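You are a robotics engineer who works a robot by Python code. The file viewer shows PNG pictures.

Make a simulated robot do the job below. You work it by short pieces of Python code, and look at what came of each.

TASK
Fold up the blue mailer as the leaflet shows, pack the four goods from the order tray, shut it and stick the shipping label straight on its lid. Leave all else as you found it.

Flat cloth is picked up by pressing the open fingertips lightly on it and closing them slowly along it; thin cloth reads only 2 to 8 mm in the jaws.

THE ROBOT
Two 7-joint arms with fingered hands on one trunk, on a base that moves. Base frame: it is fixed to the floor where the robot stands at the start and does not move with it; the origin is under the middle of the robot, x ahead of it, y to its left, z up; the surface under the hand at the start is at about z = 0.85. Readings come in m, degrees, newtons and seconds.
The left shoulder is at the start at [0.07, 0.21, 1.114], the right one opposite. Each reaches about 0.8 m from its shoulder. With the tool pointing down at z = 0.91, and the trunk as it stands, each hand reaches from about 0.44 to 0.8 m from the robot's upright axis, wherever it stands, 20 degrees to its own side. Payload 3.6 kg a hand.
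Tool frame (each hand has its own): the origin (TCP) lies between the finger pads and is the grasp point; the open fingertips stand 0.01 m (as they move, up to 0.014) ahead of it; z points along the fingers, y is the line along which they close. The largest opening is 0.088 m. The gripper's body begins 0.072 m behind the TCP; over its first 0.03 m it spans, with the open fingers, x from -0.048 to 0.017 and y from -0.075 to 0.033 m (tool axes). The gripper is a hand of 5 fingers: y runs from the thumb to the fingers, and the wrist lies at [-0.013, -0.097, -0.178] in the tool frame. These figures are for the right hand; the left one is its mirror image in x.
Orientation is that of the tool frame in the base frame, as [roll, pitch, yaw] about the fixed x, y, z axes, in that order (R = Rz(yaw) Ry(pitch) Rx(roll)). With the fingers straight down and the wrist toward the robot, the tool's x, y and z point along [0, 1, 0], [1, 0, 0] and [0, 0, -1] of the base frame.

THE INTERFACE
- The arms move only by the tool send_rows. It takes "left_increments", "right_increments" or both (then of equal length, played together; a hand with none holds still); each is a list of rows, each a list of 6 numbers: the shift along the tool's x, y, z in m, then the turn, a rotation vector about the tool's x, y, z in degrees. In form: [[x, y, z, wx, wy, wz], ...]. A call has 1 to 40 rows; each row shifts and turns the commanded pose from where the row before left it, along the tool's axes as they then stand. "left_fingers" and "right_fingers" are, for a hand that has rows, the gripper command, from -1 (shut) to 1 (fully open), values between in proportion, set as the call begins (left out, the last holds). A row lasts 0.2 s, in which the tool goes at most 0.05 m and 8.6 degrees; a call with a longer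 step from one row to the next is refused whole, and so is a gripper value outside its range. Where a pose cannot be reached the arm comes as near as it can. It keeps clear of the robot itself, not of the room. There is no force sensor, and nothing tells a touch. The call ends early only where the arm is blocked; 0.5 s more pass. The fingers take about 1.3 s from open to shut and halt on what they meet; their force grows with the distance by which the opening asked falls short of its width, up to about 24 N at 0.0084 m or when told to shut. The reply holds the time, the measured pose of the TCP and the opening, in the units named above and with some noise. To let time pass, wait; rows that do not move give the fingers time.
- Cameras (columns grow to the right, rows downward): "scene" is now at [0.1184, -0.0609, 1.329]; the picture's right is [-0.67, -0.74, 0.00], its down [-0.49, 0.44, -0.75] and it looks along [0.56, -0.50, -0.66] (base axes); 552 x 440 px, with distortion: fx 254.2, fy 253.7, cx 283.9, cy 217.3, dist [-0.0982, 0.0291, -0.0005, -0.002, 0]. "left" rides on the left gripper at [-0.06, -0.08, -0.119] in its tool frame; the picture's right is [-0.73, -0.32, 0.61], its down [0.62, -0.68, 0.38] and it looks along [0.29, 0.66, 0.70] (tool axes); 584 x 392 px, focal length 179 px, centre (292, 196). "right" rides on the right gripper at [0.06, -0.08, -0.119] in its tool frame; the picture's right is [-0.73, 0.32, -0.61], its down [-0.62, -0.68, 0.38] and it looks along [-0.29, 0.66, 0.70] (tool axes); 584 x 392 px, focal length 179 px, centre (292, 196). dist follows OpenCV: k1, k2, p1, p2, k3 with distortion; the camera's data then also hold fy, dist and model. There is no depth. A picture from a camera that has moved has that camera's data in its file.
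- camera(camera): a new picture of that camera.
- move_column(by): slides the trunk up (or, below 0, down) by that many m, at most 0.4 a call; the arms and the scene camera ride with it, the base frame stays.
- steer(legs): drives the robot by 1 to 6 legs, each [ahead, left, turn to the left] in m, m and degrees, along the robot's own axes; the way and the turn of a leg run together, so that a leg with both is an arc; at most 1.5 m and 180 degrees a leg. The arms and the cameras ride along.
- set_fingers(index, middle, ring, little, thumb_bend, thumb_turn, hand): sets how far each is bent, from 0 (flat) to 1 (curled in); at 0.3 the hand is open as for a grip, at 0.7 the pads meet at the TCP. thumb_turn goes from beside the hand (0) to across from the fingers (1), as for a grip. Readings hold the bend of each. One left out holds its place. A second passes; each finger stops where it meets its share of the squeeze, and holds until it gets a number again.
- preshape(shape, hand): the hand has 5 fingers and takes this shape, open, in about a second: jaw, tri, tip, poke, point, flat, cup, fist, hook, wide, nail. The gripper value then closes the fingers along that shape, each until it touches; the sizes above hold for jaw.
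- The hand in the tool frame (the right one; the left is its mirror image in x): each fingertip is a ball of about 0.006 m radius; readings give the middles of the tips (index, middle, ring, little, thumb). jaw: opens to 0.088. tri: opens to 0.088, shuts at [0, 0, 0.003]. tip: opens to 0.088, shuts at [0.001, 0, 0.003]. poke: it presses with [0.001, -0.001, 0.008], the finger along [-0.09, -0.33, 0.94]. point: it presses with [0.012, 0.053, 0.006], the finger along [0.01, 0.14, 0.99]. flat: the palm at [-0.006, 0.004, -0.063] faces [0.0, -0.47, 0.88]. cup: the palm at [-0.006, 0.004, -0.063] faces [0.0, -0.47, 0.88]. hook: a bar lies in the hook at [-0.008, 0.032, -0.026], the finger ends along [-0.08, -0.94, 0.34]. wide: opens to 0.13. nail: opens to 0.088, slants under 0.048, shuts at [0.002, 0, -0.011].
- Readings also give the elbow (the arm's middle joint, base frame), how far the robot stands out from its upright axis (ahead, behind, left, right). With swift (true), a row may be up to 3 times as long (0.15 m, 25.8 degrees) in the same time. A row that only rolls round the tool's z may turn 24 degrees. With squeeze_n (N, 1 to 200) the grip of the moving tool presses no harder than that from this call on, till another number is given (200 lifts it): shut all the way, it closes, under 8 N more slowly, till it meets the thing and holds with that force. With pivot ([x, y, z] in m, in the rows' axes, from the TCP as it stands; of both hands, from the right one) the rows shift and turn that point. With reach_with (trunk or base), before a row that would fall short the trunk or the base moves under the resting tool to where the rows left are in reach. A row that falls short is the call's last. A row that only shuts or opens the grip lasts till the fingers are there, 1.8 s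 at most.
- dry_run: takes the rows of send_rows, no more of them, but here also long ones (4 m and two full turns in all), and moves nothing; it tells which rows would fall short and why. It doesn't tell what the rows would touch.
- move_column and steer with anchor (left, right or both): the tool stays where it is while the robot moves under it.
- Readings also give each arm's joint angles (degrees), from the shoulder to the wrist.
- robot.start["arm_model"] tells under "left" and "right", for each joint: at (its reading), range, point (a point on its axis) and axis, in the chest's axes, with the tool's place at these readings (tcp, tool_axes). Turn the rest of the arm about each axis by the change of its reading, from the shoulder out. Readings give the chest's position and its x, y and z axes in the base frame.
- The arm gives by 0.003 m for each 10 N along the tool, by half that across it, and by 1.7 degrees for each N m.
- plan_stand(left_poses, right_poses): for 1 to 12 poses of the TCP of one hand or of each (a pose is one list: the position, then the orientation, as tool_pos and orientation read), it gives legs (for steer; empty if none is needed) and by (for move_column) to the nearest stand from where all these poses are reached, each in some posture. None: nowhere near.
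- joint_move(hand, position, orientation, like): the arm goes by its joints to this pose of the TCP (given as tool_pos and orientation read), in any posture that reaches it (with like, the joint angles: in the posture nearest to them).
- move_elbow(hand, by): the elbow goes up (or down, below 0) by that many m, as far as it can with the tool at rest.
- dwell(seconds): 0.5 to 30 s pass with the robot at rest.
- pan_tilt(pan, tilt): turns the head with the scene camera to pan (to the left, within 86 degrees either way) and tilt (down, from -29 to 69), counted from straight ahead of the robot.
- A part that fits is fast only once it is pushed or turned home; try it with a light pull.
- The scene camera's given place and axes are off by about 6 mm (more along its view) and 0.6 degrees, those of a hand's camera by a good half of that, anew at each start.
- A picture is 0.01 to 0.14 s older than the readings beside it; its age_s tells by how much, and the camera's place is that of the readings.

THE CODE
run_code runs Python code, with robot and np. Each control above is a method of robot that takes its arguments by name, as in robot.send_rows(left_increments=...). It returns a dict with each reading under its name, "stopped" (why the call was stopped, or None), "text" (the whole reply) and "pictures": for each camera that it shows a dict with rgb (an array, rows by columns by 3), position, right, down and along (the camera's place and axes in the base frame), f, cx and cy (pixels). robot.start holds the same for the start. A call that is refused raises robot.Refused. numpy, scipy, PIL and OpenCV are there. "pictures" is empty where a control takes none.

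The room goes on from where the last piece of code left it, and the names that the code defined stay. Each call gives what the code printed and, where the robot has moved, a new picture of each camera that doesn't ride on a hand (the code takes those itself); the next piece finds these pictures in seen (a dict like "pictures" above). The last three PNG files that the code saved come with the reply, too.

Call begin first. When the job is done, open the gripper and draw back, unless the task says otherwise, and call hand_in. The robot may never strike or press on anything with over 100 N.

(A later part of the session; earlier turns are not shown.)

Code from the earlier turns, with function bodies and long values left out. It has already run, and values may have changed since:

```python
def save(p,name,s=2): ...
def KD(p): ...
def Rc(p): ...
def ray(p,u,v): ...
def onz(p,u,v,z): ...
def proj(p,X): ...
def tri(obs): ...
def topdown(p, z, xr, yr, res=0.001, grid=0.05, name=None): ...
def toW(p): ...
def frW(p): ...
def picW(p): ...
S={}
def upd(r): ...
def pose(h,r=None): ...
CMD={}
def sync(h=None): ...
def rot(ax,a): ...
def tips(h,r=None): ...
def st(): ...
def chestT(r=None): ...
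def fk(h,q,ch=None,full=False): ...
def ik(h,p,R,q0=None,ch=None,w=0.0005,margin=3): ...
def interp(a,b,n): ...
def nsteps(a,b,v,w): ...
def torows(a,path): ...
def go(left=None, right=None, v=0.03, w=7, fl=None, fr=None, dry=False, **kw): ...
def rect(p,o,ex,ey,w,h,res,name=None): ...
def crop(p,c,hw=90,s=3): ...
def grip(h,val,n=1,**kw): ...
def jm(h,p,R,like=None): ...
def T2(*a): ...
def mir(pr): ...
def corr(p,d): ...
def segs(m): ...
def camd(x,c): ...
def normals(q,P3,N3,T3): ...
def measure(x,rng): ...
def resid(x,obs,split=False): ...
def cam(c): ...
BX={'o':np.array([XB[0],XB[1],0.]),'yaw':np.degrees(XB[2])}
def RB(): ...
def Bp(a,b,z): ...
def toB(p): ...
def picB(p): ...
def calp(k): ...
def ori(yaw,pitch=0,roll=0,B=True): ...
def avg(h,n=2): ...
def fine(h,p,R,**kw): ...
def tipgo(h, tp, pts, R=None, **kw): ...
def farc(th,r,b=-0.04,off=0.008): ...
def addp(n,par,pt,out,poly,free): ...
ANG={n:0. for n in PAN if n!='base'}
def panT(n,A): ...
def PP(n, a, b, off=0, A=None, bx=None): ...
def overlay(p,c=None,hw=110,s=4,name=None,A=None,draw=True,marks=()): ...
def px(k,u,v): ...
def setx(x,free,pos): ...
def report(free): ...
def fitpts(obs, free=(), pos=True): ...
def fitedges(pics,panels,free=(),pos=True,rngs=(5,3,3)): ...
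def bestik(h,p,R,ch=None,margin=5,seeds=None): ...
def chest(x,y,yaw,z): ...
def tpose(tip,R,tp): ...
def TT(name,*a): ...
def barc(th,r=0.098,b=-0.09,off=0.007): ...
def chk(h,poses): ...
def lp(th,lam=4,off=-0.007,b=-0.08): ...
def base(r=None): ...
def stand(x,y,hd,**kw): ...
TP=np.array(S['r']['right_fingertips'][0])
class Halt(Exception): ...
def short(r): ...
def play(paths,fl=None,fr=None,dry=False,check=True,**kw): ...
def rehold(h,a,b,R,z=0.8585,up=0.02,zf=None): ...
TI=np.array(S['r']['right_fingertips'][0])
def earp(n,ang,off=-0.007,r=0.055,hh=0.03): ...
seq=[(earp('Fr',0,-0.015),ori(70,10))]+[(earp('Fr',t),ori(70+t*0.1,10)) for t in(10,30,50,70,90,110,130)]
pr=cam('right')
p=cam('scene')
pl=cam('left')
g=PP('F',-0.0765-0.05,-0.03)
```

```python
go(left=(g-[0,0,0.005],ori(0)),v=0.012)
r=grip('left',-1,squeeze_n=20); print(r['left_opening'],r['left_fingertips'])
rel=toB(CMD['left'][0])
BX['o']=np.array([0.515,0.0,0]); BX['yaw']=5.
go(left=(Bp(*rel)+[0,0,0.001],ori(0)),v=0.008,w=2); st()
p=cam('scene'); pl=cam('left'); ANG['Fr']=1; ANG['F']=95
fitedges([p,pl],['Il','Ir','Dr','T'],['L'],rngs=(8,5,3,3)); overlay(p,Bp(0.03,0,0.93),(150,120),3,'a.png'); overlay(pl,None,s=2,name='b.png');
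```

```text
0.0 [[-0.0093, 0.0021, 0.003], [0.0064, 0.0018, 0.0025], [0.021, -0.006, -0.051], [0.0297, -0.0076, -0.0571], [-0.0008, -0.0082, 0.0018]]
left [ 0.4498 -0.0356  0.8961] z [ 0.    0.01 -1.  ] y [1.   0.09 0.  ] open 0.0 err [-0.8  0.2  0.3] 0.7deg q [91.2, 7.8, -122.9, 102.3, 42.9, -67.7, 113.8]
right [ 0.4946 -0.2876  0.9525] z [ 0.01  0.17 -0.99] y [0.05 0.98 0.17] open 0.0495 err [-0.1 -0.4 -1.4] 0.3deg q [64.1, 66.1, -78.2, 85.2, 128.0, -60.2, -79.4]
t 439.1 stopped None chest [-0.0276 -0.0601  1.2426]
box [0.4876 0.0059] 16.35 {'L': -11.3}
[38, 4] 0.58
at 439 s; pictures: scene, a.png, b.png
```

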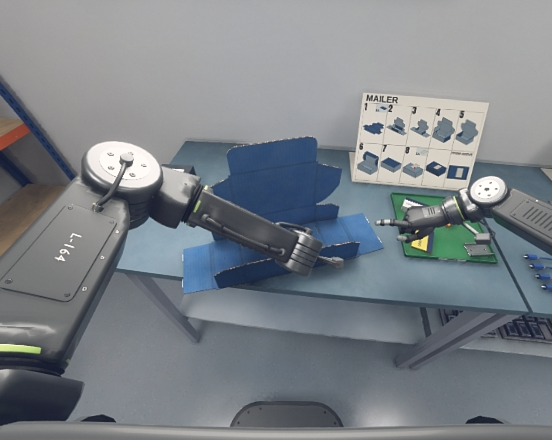

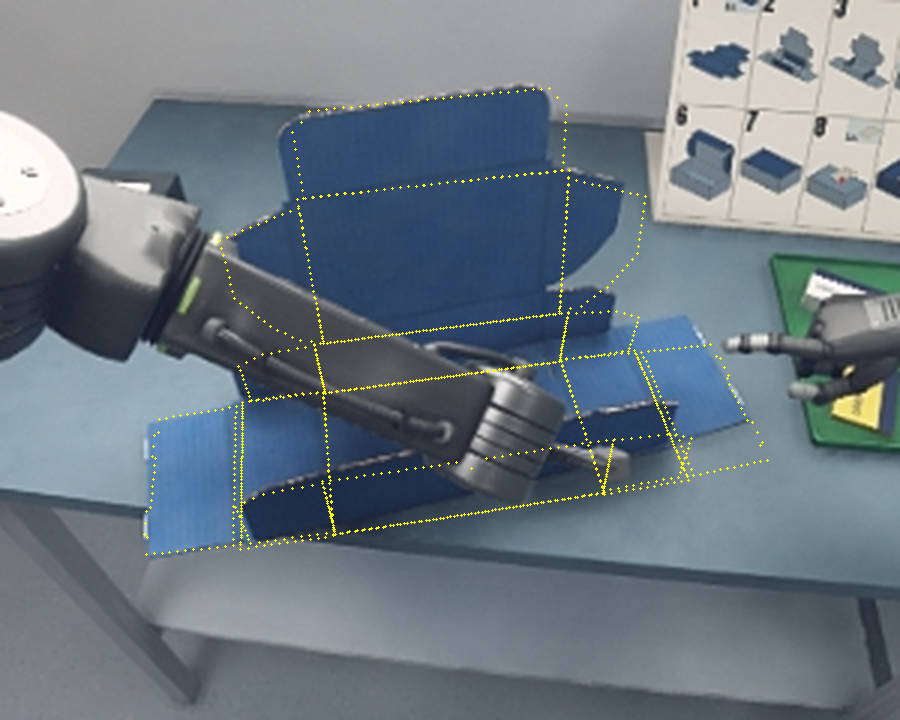

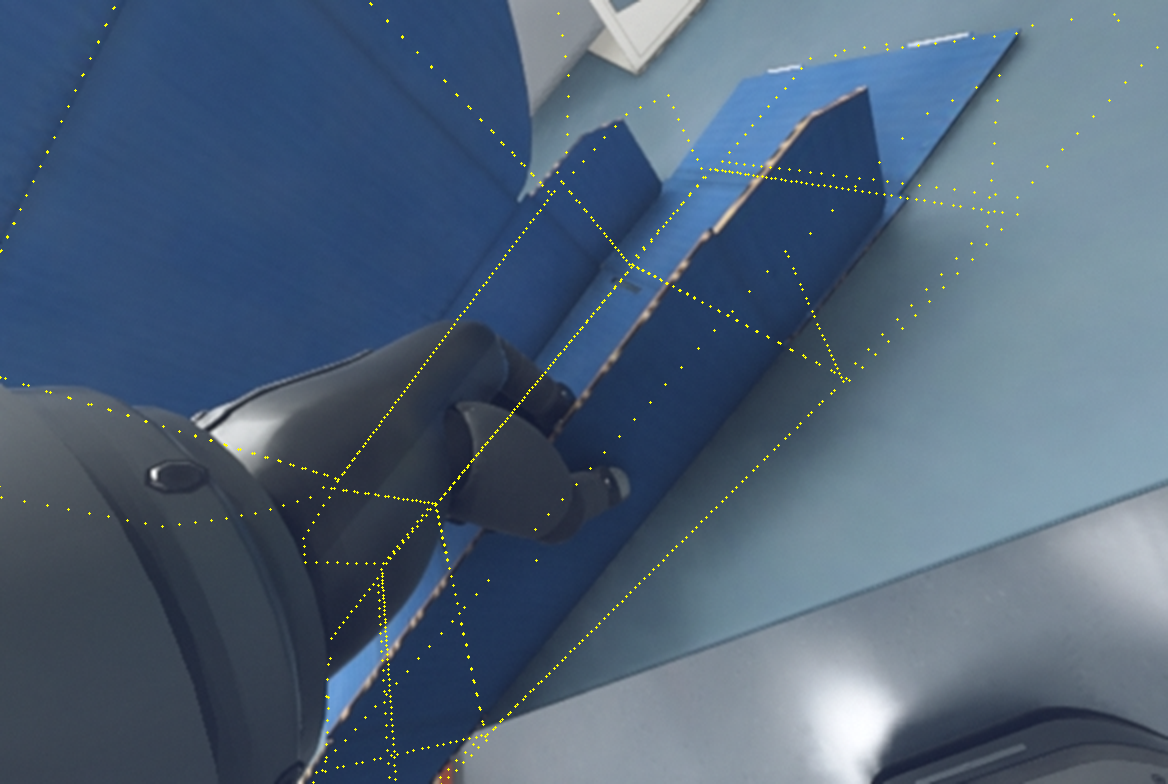

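```python
BX['o']=np.array([0.508,0.012,0]); BX['yaw']=19.5; ANG['L']=-3
grip('left',0,squeeze_n=200); go(left=(CMD['left'][0]+[0,0,0.09],None))
go(left=(Bp(-0.05,0.10,1.02),ori(-60)))
upd(robot.preshape(shape='jaw',hand='left')); upd(robot.preshape(shape='point',hand='right'))
go(right=(CMD['right'][0]+[0,0,0.07],None))
stand(0.015,-0.16,19.5)
p=cam('scene'); ANG['F']=100; overlay(p,Bp(0.03,0,0.93),(150,120),3,'a.png'); st()
```

```text
base [ 0.012 -0.158 19.4  ] None []
left [0.4281 0.0866 1.0216] z [-0.  0. -1.] y [ 0.88 -0.47 -0.  ] open 0.081 err [0. 0. 0.] 0.0deg q [114.7, 45.6, -126.3, 121.2, 71.8, -33.5, 38.0]
right [ 0.5824 -0.2651  1.0216] z [-0.03  0.17 -0.98] y [-0.16  0.97  0.17] open 0.0806 err [0. 0. 0.] 0.0deg q [71.0, 68.4, -74.5, 89.0, 126.7, -67.1, -70.6]
t 450.9 stopped None chest [ 0.0192 -0.1585  1.2348]
at 452 s; pictures: scene, a.png
```

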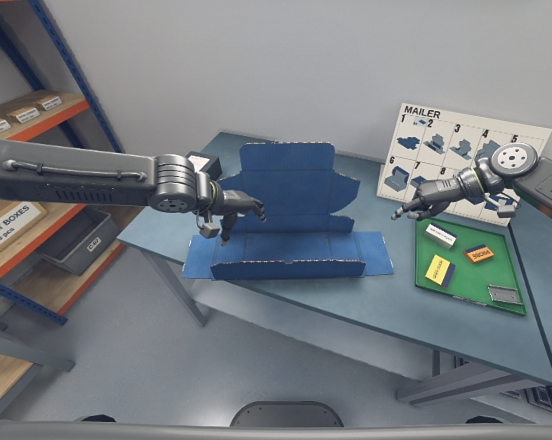

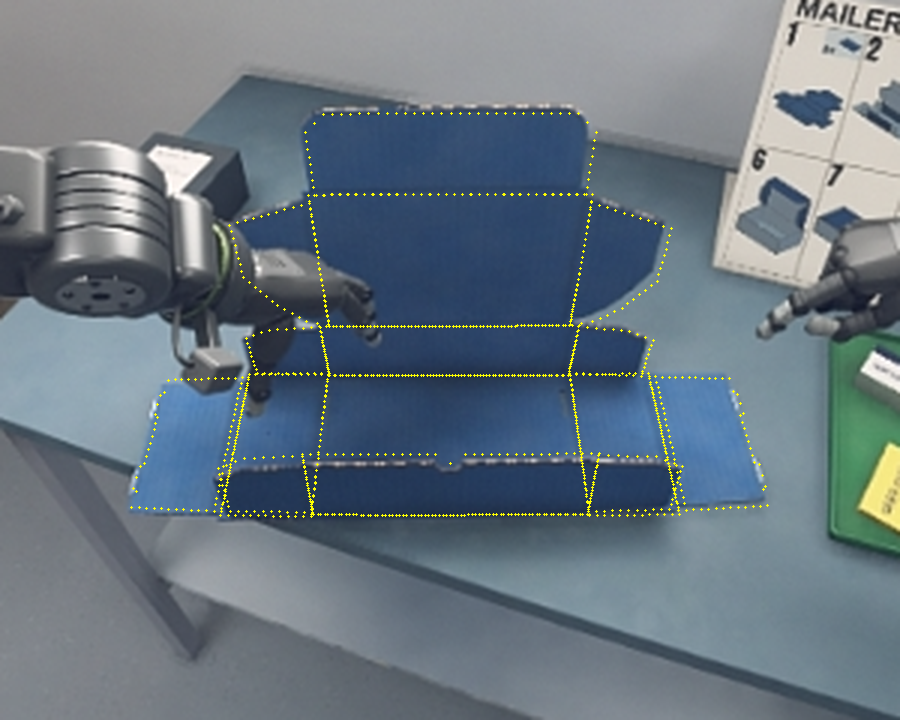

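```python
ANG['F']=94
fitedges([p],['Il','Ir','Dr','T'],['L'])
def press(h,P,R,over=0.006,z0=0.8615):
    P=np.array(P,float); fine(h,[P[0],P[1],z0+0.02],R)
    z=z0-over; go(**{h:([P[0],P[1],z],R)},v=0.007)
    for i in range(2):
        e=pose(h)[0][2]-z
        if e>over-0.001: break
        z-=min(0.003,over-e); go(**{h:([P[0],P[1],z],R)})
    print('press',h,'cmd',round(z,4),'meas',pose(h)[0][2],'open',S['r'][h+'_opening'])
go(left=(Bp(-0.015,0.025,0.97),ori(-88)))
press('left',Bp(-0.015,0.025,0),ori(-88),0.006)
TP=np.array(S['r']['right_fingertips'][0]); print(TP)
tipgo('right',TP,[(Bp(-0.11,-0.20,0.97),ori(60,8)),(Bp(-0.10,-0.178,0.885),ori(60,8))]); CMD['right']=avg('right')
fitedges([cam('scene')],['Il','Ir','Dr','T'],['L'])
def earp(n,ang,off=-0.0075,r=0.058,z=0.866):
    s=1 if n[1]=='l' else -1; f=-1 if n[0]=='F' else 1
    q=PP(n,f*(0.0765+0.015),s*(0.1185+r),off,{n:ang,n[0]:92}); q[2]=z; return q
seq=[(earp('Fr',0,-0.015),ori(60,8))]+[(earp('Fr',t),ori(60+t*0.2,8)) for t in(10,25,45,65,85,105,120,132)]
tipgo('right',TP,seq[:4],v=0.006); st(); print(toB(tips('right')[0]),toB(seq[3][0]))
p=cam('scene'); overlay(p,Bp(0.0,-0.05,0.9),(110,80),4,'a.png',A={'Fr':45}); overlay(cam('right'),None,s=2,name='b.png',A={'Fr':45});
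```

```text
box [0.5077 0.0149] 20.57 {'L': -3.8}
[67] 0.29
press left cmd 0.8555 meas 0.8617 open 0.0806
[ 0.0102  0.0517 -0.0002]
box [0.5071 0.0151] 20.5 {'L': -3.9}
[63] 0.19
left [0.4835 0.0337 0.8607] z [ 0.01 -0.02 -1.  ] y [ 0.38 -0.92  0.02] open 0.0811 err [-1.4  0.7  5.2] 1.2deg q [77.7, 27.9, -108.5, 81.2, 114.6, -34.6, -52.3]
right [ 0.5359 -0.2052  0.8591] z [-0.    0.14 -0.99] y [0.02 0.99 0.14] open 0.0806 err [-1.  -0.5  0.5] 0.6deg q [55.0, 61.6, -82.6, 94.3, 113.3, -36.7, -61.9]
t 475.3 stopped None chest [ 0.016  -0.1577  1.2369]
[-0.041  -0.165   0.8664] [-0.0403 -0.1648  0.866 ]
at 478 s; pictures: scene, a.png, b.png
```

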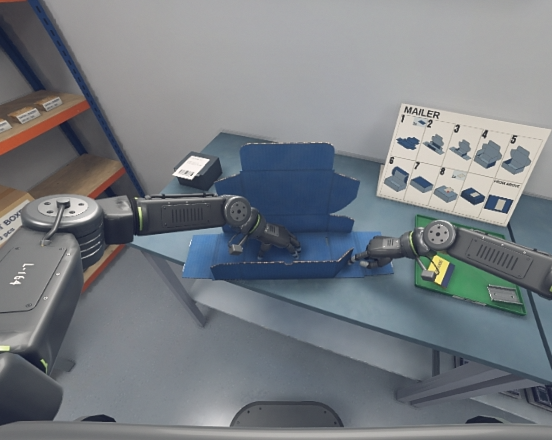

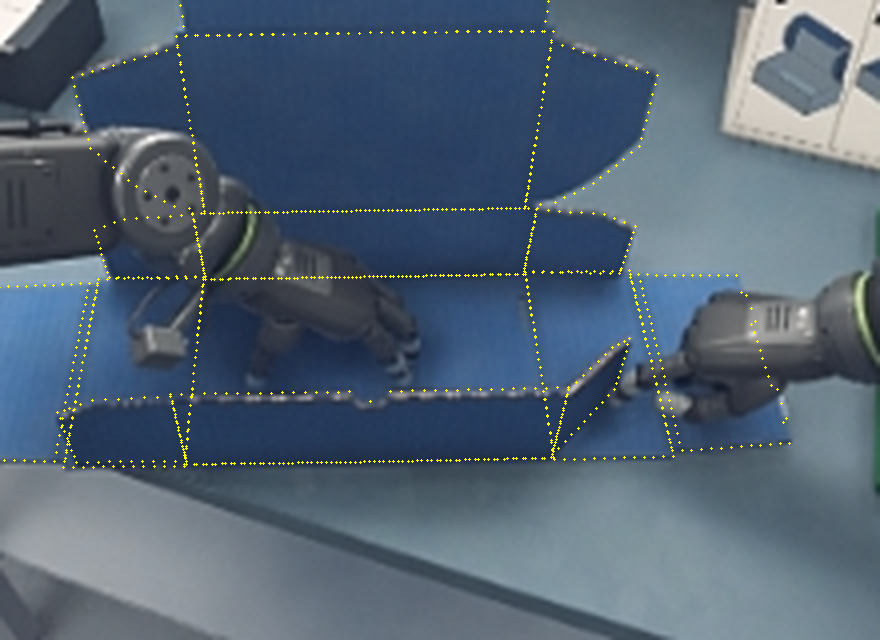

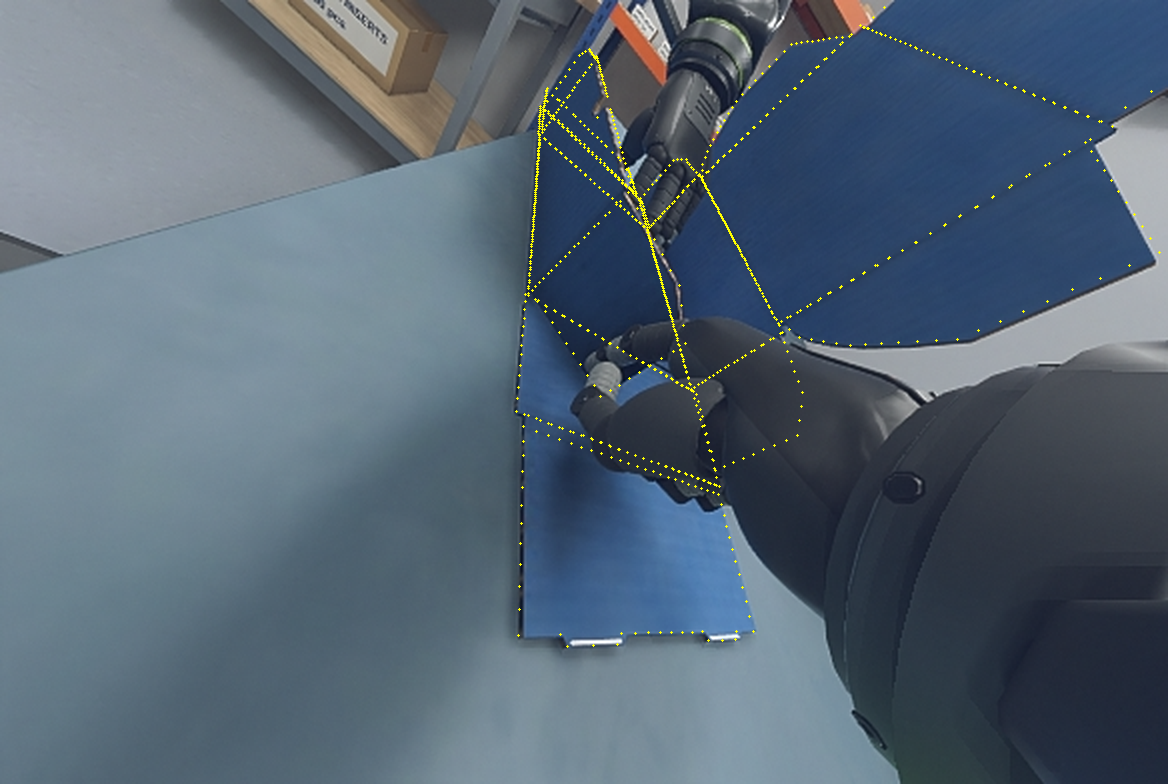

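```python
tipgo('right',TP,seq[4:],v=0.007); st()
tipgo('right',TP,[(earp('Fr',t,-0.012),ori(80,8)) for t in (115,95,75)]+[(Bp(-0.02,-0.175,0.89),ori(80,8))],v=0.012)
p=cam('scene'); pl=cam('left'); ANG['Fr']=95; ANG['F']=93;fitedges([p],['Il','Ir','Dr','T'],['L'])
overlay(p,Bp(0.0,-0.05,0.9),(110,80),4,'a.png'); overlay(pl,None,s=2,name='b.png');
```

```text
left [0.4834 0.034  0.8604] z [ 0.01 -0.02 -1.  ] y [ 0.38 -0.92  0.02] open 0.0778 err [-1.4  1.   4.9] 1.2deg q [77.9, 28.0, -108.6, 81.5, 114.5, -34.6, -52.1]
right [ 0.5372 -0.1207  0.8605] z [-0.04  0.13 -0.99] y [-0.28  0.95  0.14] open 0.0003 err [ 1.7 -0.2  1.9] 0.5deg q [59.7, 45.1, -82.6, 81.7, 115.2, -49.3, -71.8]
t 481.7 stopped None chest [ 0.0164 -0.1574  1.2345]
box [0.508  0.0149] 20.67 {'L': -3.7}
[60] 0.14
at 486 s; pictures: scene, a.png, b.png
```

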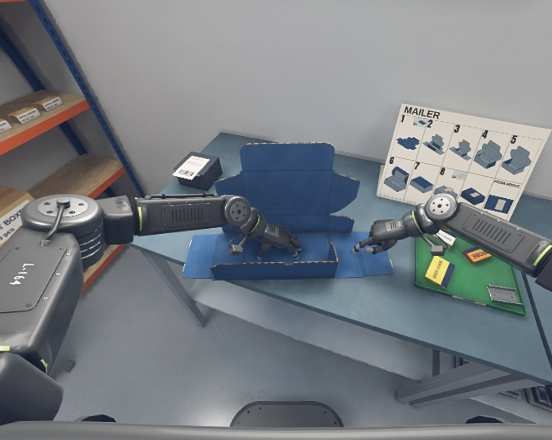

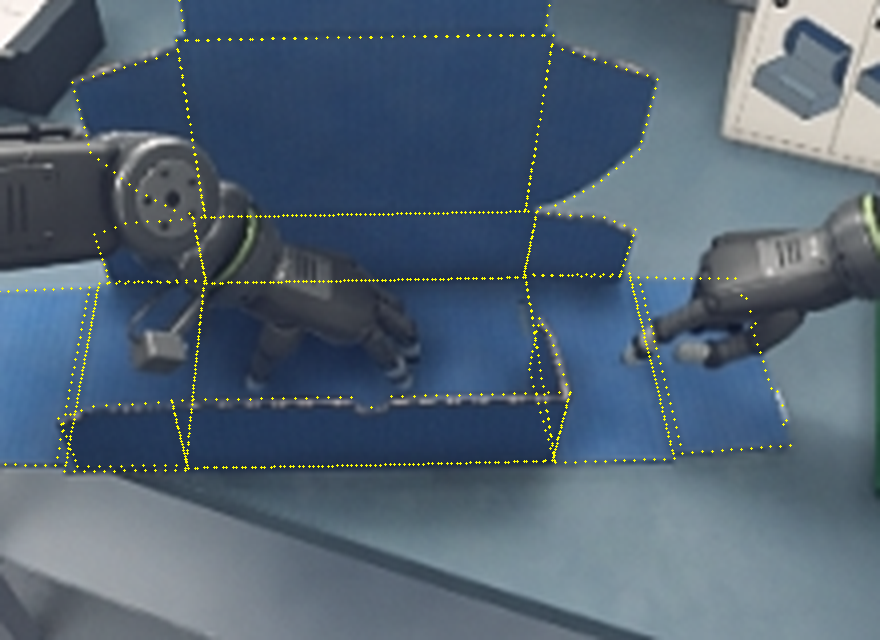

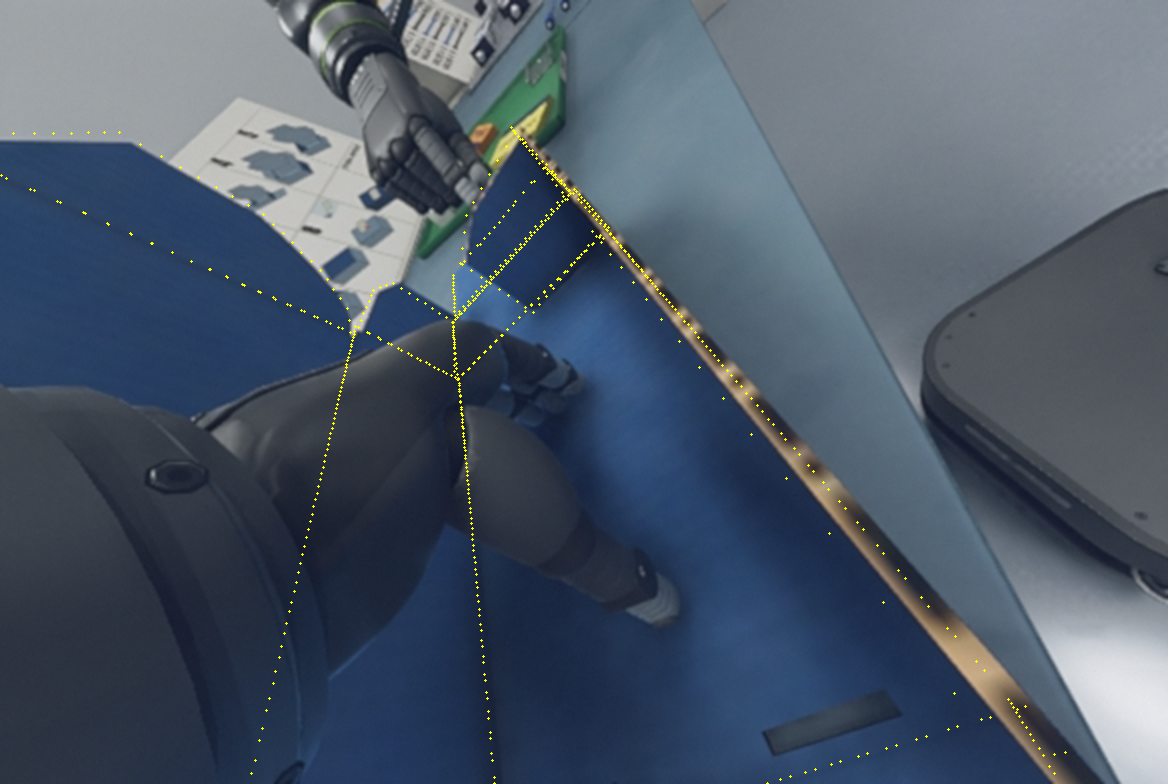

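```python
ANG['B']=90; ANG['L']=-1
tipgo('right',TP,[(Bp(0.0,-0.225,0.90),ori(85,8))])
c=CMD['left']; upd(robot.steer(legs=[[0.08,0,0]],anchor='left')); print(S['r']['stopped'],short(S['r'])); sync('right'); st()
go(left=(CMD['left'][0],None)); st()
```

```text
None []
left [0.4873 0.0349 0.8602] z [ 0.01 -0.02 -1.  ] y [ 0.39 -0.92  0.02] open 0.0782 err [2.5 1.8 4.7] 1.2deg q [85.6, 31.9, -122.1, 102.1, 97.3, -21.0, -28.3]
right [ 0.6886 -0.215   0.8914] z [-0.04  0.13 -0.99] y [-0.26  0.95  0.14] open 0.0 err [0. 0. 0.] 0.0deg q [60.9, 51.6, -75.4, 65.3, 124.2, -67.3, -89.0]
t 489.6 stopped None chest [ 0.0931 -0.131   1.2368]
left [0.4875 0.0348 0.8604] z [ 0.01 -0.02 -1.  ] y [ 0.38 -0.92  0.02] open 0.0848 err [2.6 1.7 4.9] 1.1deg q [85.7, 32.0, -122.1, 102.3, 97.1, -20.9, -28.0]
right [ 0.6892 -0.2152  0.8911] z [-0.04  0.13 -0.99] y [-0.26  0.95  0.14] open 0.0 err [ 0.5 -0.2 -0.3] 0.0deg q [60.9, 51.7, -75.4, 65.5, 124.2, -67.3, -88.9]
t 491.4 stopped None chest [ 0.094  -0.1304  1.2359]
at 491 s; pictures: scene
```

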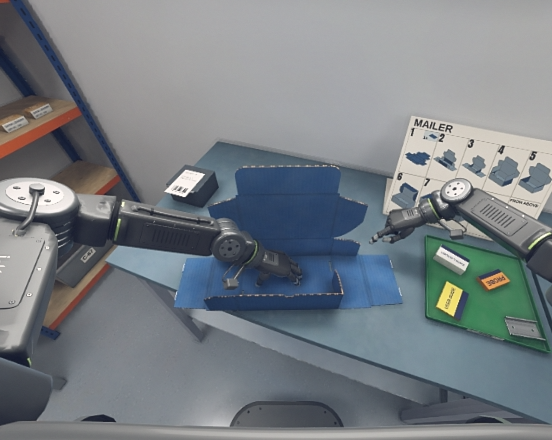

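```python
fitedges([cam('scene')],['Il','Ir','Dr','T'],['L'])
TP=np.array(S['r']['right_fingertips'][0]); print(TP)
seq=[(Bp(0.10,-0.215,0.885),ori(98,8)),(earp('Br',0,-0.018),ori(100,8))]+[(earp('Br',t),ori(y,8)) for t,y in((10,100),(25,97),(45,90),(65,83),(85,76),(105,68),(120,63),(132,60))]
tipgo('right',TP,seq[:1],v=0.015); CMD['right']=avg('right')
tipgo('right',TP,seq[1:5],v=0.006); st()
p=cam('scene'); overlay(p,Bp(0.0,-0.05,0.9),(120,90),4,'a.png',A={'Br':45});
```

```text
box [0.5079 0.0149] 20.53 {'L': -1.1}
[59] 0.16
[0.0116 0.0522 0.0004]
left [0.4875 0.0349 0.8602] z [ 0.01 -0.02 -1.  ] y [ 0.38 -0.92  0.02] open 0.0798 err [2.7 1.8 4.7] 1.1deg q [86.0, 32.1, -122.1, 102.6, 97.1, -21.1, -27.7]
right [ 0.6302 -0.1693  0.8576] z [-0.05  0.13 -0.99] y [-0.35  0.93  0.14] open 0.0804 err [-2.1  0.4 -1.5] 0.2deg q [63.7, 52.3, -89.1, 77.9, 127.8, -55.3, -88.9]
t 498.5 stopped None chest [ 0.0942 -0.1298  1.234 ]
at 500 s; pictures: scene, a.png
```

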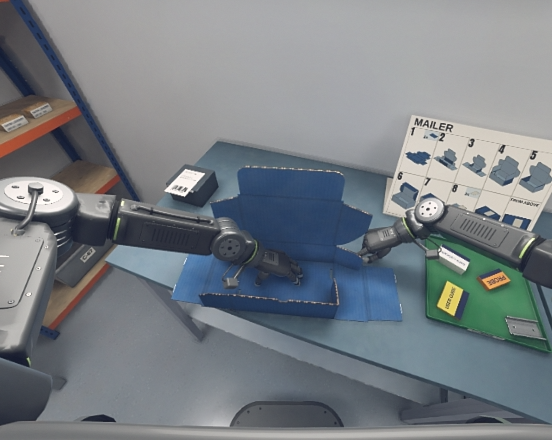

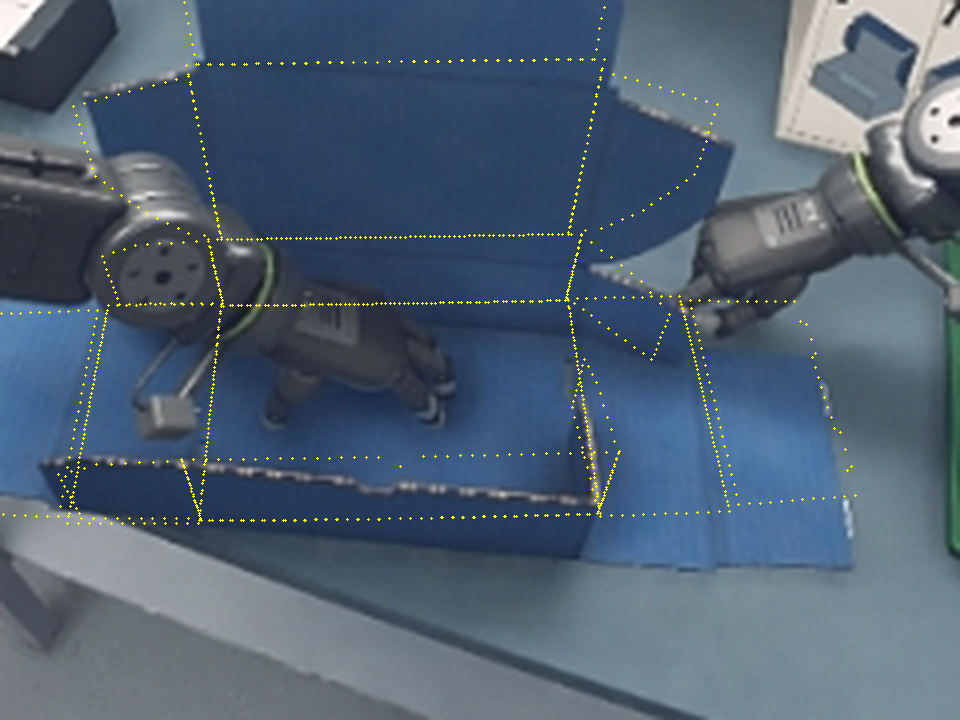

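```python
print(tips('left')[:,2],S['r']['left_fingertips'])
c=CMD['left']; Rl=c[1]@rot('x',2.5); print('finger z shift',(Rl@[0,0.05,0])[2]-(c[1]@[0,0.05,0])[2])
go(left=(c[0]+[0,0,-0.004],Rl),v=0.003); st(); print(tips('left')[:,2],S['r']['left_fingertips'])
BX['yaw']=14.5; BX['o']=np.array([0.497,0.012,0]); ANG['Br']=22
p=cam('scene'); fitedges([p],['Il','Ir','Dr','T'],['L'],rngs=(8,5,3,3)); overlay(p,Bp(0.0,-0.05,0.9),(120,90),4,'a.png'); overlay(cam('right'),None,s=2,name='b.png'); print(toB(tips('right')))
```

```text
[0.8597 0.8576 0.8617 0.8768 0.8581] [[-0.0047, 0.0496, 0.0014], [0.0097, 0.0497, 0.0036], [0.0231, 0.0505, -0.0004], [0.0363, 0.0467, -0.0156], [0.0007, -0.0506, 0.0011]]
finger z shift -0.0021809693682668
left [0.4857 0.0354 0.8617] z [ 0.01  0.01 -1.  ] y [ 0.39 -0.92 -0.01] open 0.0797 err [ 0.9  2.3 10.2] 2.1deg q [87.3, 30.9, -123.2, 102.6, 95.0, -21.6, -24.5]
right [ 0.6298 -0.1691  0.8577] z [-0.05  0.13 -0.99] y [-0.35  0.93  0.14] open 0.0804 err [-2.6  0.7 -1.4] 0.2deg q [63.6, 52.2, -89.1, 77.7, 127.9, -55.4, -89.0]
t 503.1 stopped None chest [ 0.0933 -0.1297  1.234 ]
[0.8598 0.8588 0.8619 0.8773 0.861 ] [[-0.0047, 0.0496, 0.0014], [0.0098, 0.0506, 0.0026], [0.0231, 0.0505, -0.0004], [0.0363, 0.0467, -0.0156], [0.0007, -0.0506, 0.0011]]
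box [0.4942 0.0152] 14.01 {'L': -1.7}
[53] 0.15
[[ 0.0701 -0.1611  0.865 ]
 [ 0.0966 -0.2241  0.9045]
 [ 0.1091 -0.2233  0.9084]
 [ 0.1196 -0.2238  0.9126]
 [ 0.0693 -0.1908  0.8846]]
at 506 s; pictures: scene, a.png, b.png
```

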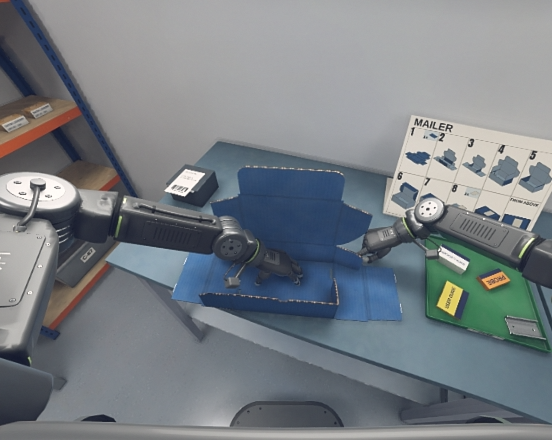

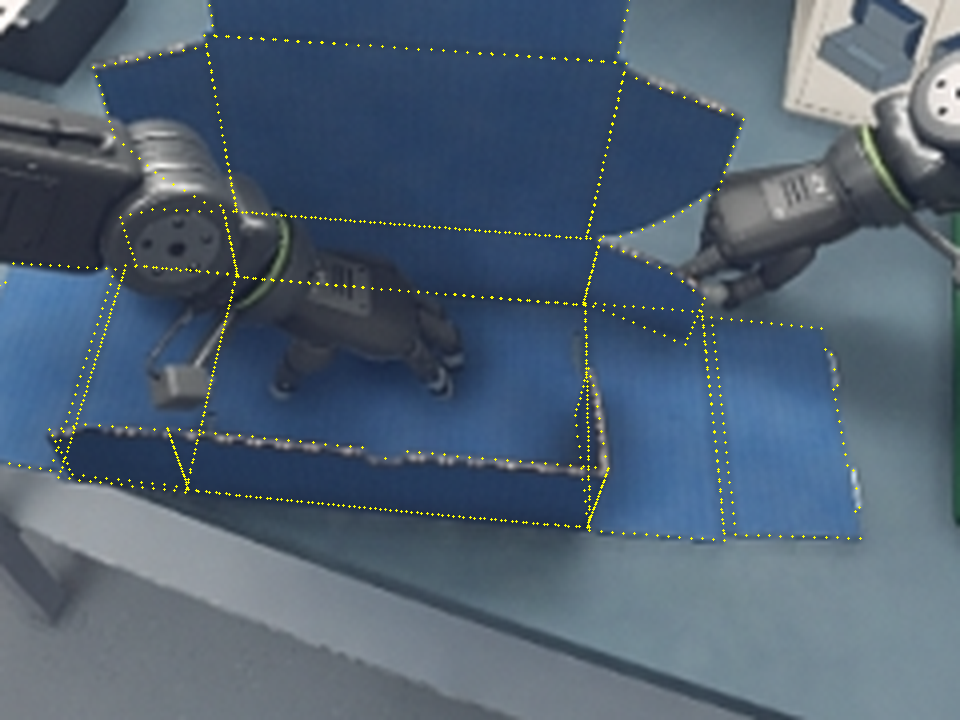

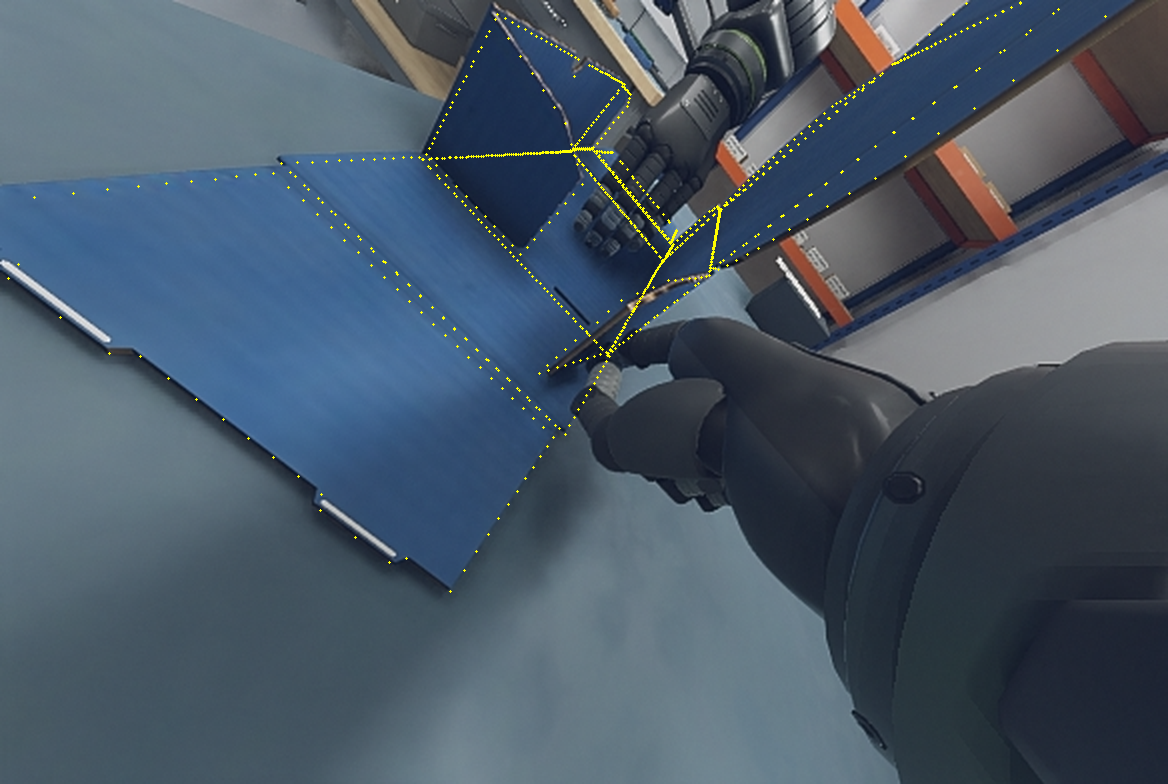

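```python
mk=lambda: [(earp('Br',t,r=0.06),ori(y,8)) for t,y in((25,100),(45,92),(65,84),(85,76),(105,68),(120,63),(132,60))]
tipgo('right',TP,[(earp('Br',15,-0.012,r=0.06),ori(100,8))],v=0.008)
tipgo('right',TP,mk()[:3],v=0.006); st()
p=cam('scene'); o=BX['o'].copy(); fitedges([p],['Il','Ir','Dr','T'],['L'],rngs=(8,5,3,3)); overlay(p,Bp(0.0,-0.05,0.9),(120,90),4,'a.png',A={'Br':65})
if np.linalg.norm(o-BX['o'])<0.004:
    tipgo('right',TP,mk()[3:],v=0.007); st()
    tipgo('right',TP,[(earp('Br',t,-0.012),ori(72,8)) for t in (115,95,75)]+[(Bp(0.015,-0.18,0.89),ori(80,8))],v=0.012)
    p=cam('scene'); pl=cam('left'); ANG['Br']=95; fitedges([p],['Il','Ir','Dr','T'],['L'])
    overlay(p,Bp(0.0,-0.05,0.9),(120,90),4,'b.png'); overlay(pl,None,s=2,name='c.png');
```

```text
left [0.4873 0.0335 0.862 ] z [ 0.01  0.01 -1.  ] y [ 0.39 -0.92 -0.01] open 0.0798 err [ 2.4  0.5 10.5] 2.3deg q [86.9, 30.8, -123.2, 102.3, 95.0, -21.3, -24.7]
right [ 0.5705 -0.1749  0.858 ] z [-0.02  0.14 -0.99] y [-0.14  0.98  0.14] open 0.0001 err [-2.9 -0.4 -1.1] 0.2deg q [61.6, 63.7, -93.7, 100.4, 118.4, -35.0, -69.9]
t 513.4 stopped None chest [ 0.0943 -0.131   1.2361]
box [0.4943 0.0152] 14.02 {'L': -1.5}
[49] 0.16
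left [0.4871 0.0336 0.8623] z [ 0.01  0.01 -1.  ] y [ 0.39 -0.92 -0.  ] open 0.08 err [ 2.3  0.5 10.8] 2.4deg q [87.1, 31.0, -123.1, 102.5, 95.1, -21.4, -24.7]
right [ 0.5362 -0.1137  0.8594] z [ 0.04  0.14 -0.99] y [0.28 0.95 0.14] open 0.0001 err [-1.  -1.   0.3] 0.4deg q [56.5, 60.5, -93.0, 117.0, 45.4, -25.7, 17.9]
t 518.8 stopped None chest [ 0.0928 -0.1298  1.2338]
box [0.4942 0.0152] 14.03 {'L': -4.0}
[49] 0.15
at 525 s; pictures: scene, a.png, b.png, c.png
```

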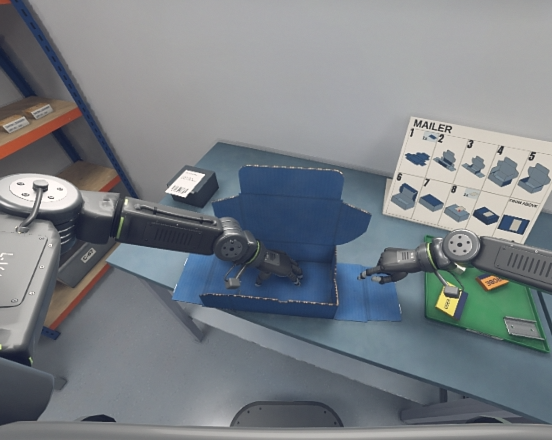

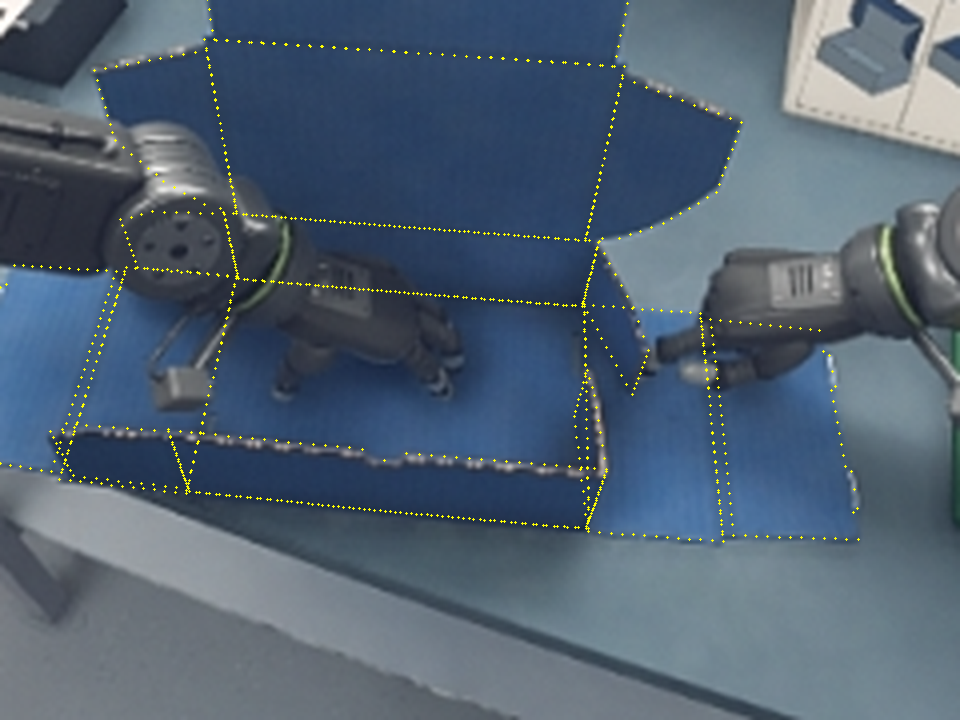

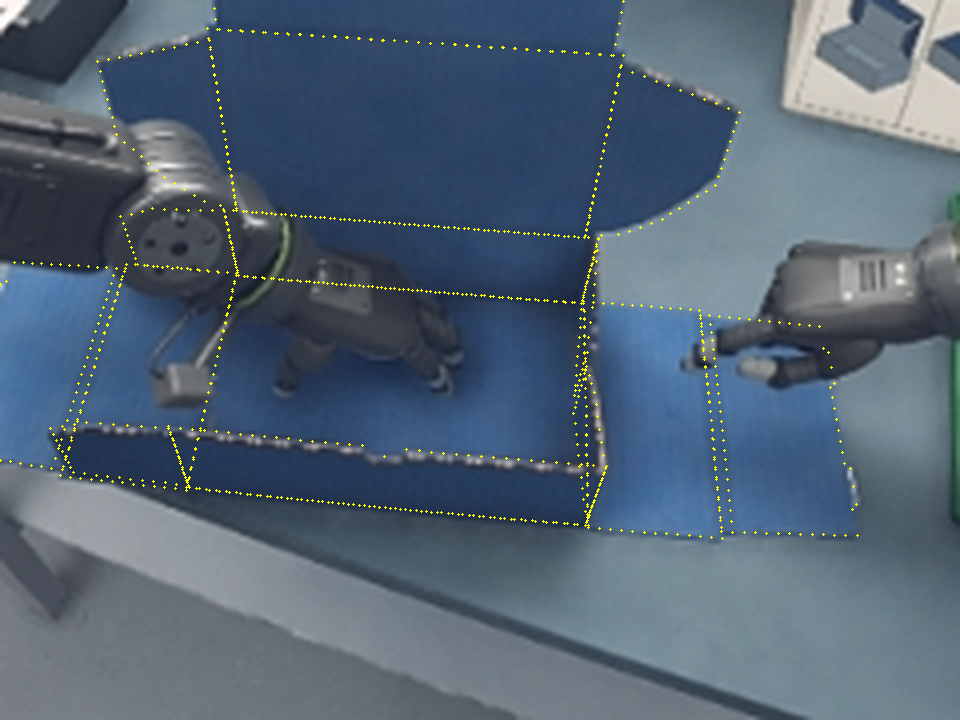

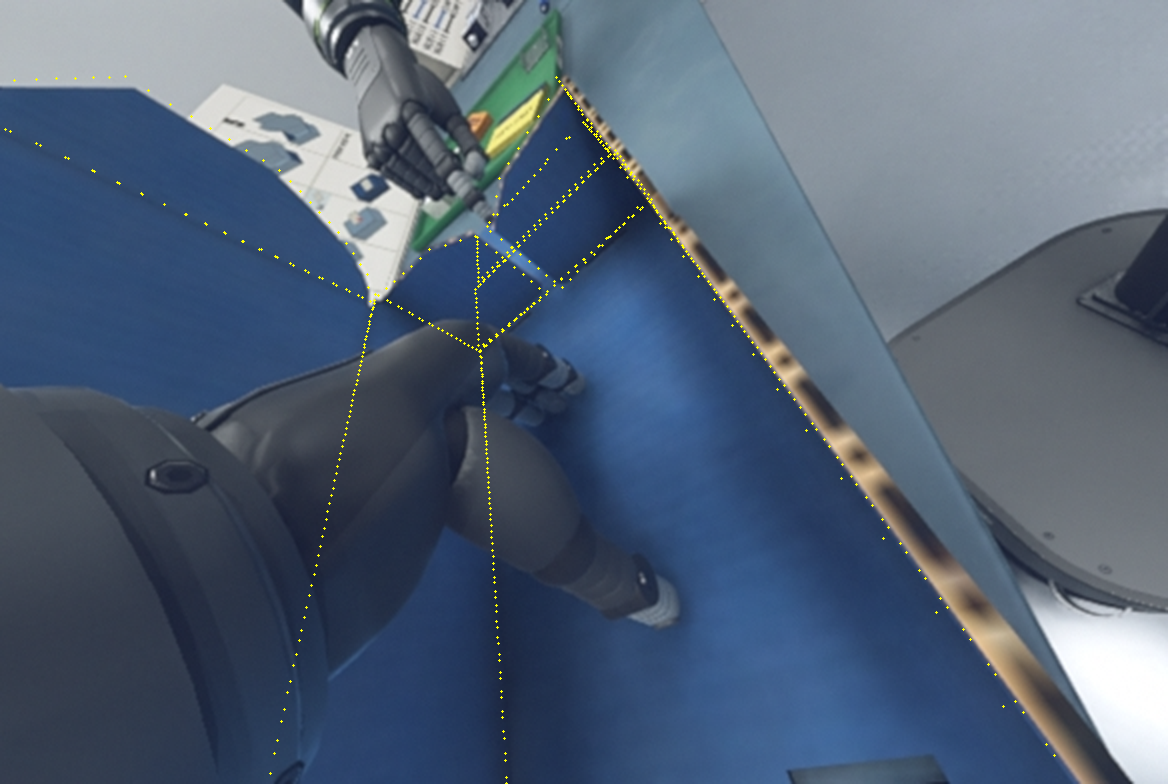

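```python
ANG.update(Br=92,Fr=92,B=88,L=-2,F=92)
go(left=(CMD['left'][0]+[0,0,0.025],ori(-88)),v=0.008); go(left=(CMD['left'][0]+[0,0,0.10],None),right=(CMD['right'][0]+[0,0,0.10],None))
go(left=(Bp(-0.07,0.25,1.0),ori(-70,8)))
upd(robot.preshape(shape='jaw',hand='right')); upd(robot.preshape(shape='point',hand='left'))
def hold(h,a,b,yaw=88,over=0.010):
    s=1 if h=='right' else -1
    R=ori(s*yaw); go(**{h:(Bp(a,b,0.98),R)})
    fine(h,Bp(a,b,0.885),R); go(**{h:(Bp(a,b,0.8615-over),R@rot('x',2.2))},v=0.006,w=1); st(); print(tips(h)[:,2])
hold('right',-0.015,-0.015)
p=cam('scene'); fitedges([p],['Il','Ir','Dl','T'],['L']); overlay(p,Bp(0.0,0.03,0.9),(140,100),3,'a.png');
```

```text
left [0.3626 0.2446 0.9993] z [ 0.09 -0.13 -0.99] y [ 0.55 -0.82  0.16] open 0.0804 err [-3.1  3.9 -0.7] 1.3deg q [93.3, 88.0, -108.4, 120.0, 123.8, -47.4, -63.3]
right [ 0.4831 -0.0004  0.8608] z [ 0.    0.01 -1.  ] y [-0.21  0.98  0.01] open 0.0802 err [-0.2  2.6  9.3] 2.7deg q [71.9, 34.9, -104.8, 105.2, 74.6, -33.4, -11.0]
t 545.8 stopped None chest [ 0.0897 -0.1315  1.2348]
[0.8596 0.8614 0.8603 0.8773 0.8603]
box [0.4941 0.0151] 14.09 {'L': -1.2}
[64] 0.23
at 546 s; pictures: scene, a.png
```

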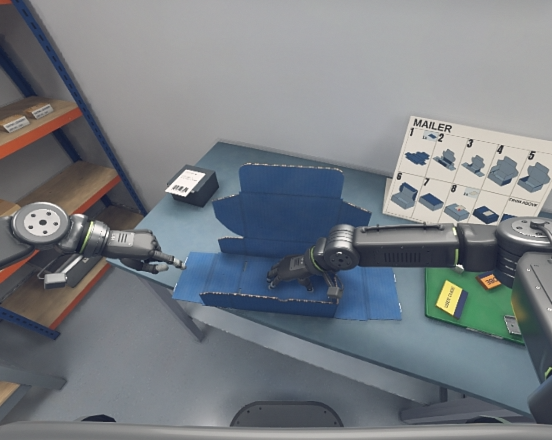

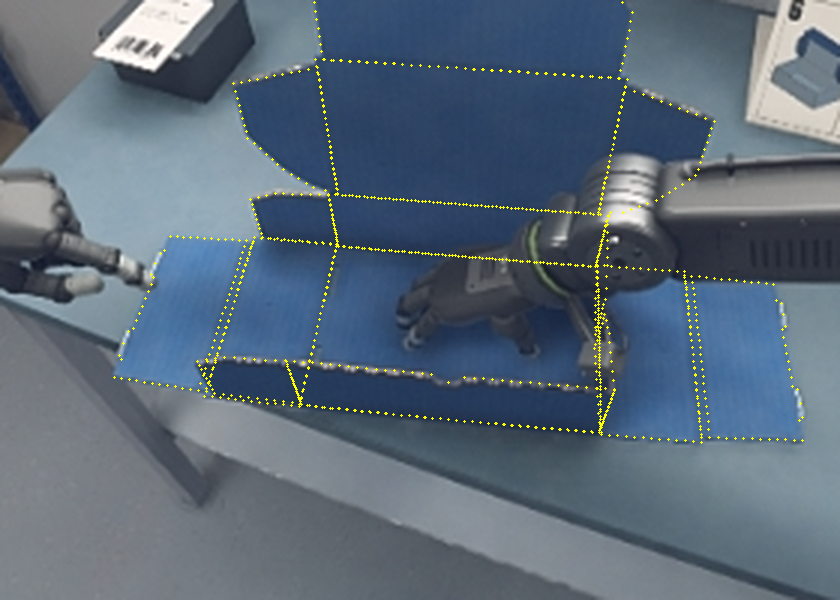

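```python
TL=np.array(S['r']['left_fingertips'][0]); print(TL)
def refit(panels=('Il','Ir','Dl','T'),free=('L',)):
    p=cam('scene'); o=BX['o'].copy(); y=BX['yaw']; fitedges([p],list(panels),list(free),rngs=(8,5,3,3)); return p,np.linalg.norm(o-BX['o'])+abs(y-BX['yaw'])*0.003
mk=lambda: [(earp('Fl',0,-0.015),ori(-60,8))]+[(earp('Fl',t),ori(-60-t*0.2,8)) for t in(10,25,45,65,85,105,120,132)]
sync('left'); tipgo('left',TL,[(Bp(-0.10,0.178,0.885),ori(-60,8))]); CMD['left']=avg('left')
tipgo('left',TL,mk()[:4],v=0.006); st()
p,d=refit(); overlay(p,Bp(0.0,0.05,0.9),(120,90),4,'a.png',A={'Fl':45})
if d<0.005:
    tipgo('left',TL,mk()[4:],v=0.007); st()
    tipgo('left',TL,[(earp('Fl',t,-0.012),ori(-80,8)) for t in (115,95,75)]+[(Bp(-0.02,0.18,0.89),ori(-80,8))],v=0.012)
    ANG['Fl']=93; p,d=refit(); overlay(p,Bp(0.0,0.05,0.9),(120,90),4,'b.png')
```

```text
[-0.0112  0.0528  0.0002]
left [0.394  0.2149 0.8585] z [ 0.08 -0.11 -0.99] y [ 0.57 -0.81  0.14] open 0.0804 err [ 0.   0.5 -0.3] 0.2deg q [73.4, 69.9, -111.7, 106.8, 125.5, -26.5, -74.1]
right [ 0.4836 -0.0005  0.8608] z [ 0.    0.02 -1.  ] y [-0.21  0.98  0.02] open 0.0826 err [0.3 2.4 9.3] 3.2deg q [71.6, 35.3, -104.7, 105.2, 75.0, -32.8, -11.9]
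t 554.3 stopped None chest [ 0.0906 -0.1318  1.2359]
box [0.4944 0.0162] 14.08 {'L': -1.2}
[59] 0.18
left [0.4433 0.1465 0.857 ] z [ 0.04 -0.13 -0.99] y [ 0.3  -0.94  0.14] open 0.0804 err [ 2.   1.1 -1.8] 0.2deg q [74.5, 53.4, -109.5, 98.8, 126.8, -35.4, -78.2]
right [0.4829 0.0001 0.8612] z [ 0.    0.02 -1.  ] y [-0.21  0.98  0.02] open 0.0816 err [-0.4  3.1  9.7] 3.2deg q [71.8, 35.3, -104.7, 105.4, 75.0, -33.0, -11.7]
t 558.9 stopped None chest [ 0.0898 -0.1317  1.235 ]
box [0.4943 0.0167] 14.06 {'L': -1.2}
[63] 0.22
at 564 s; pictures: scene, a.png, b.png
```

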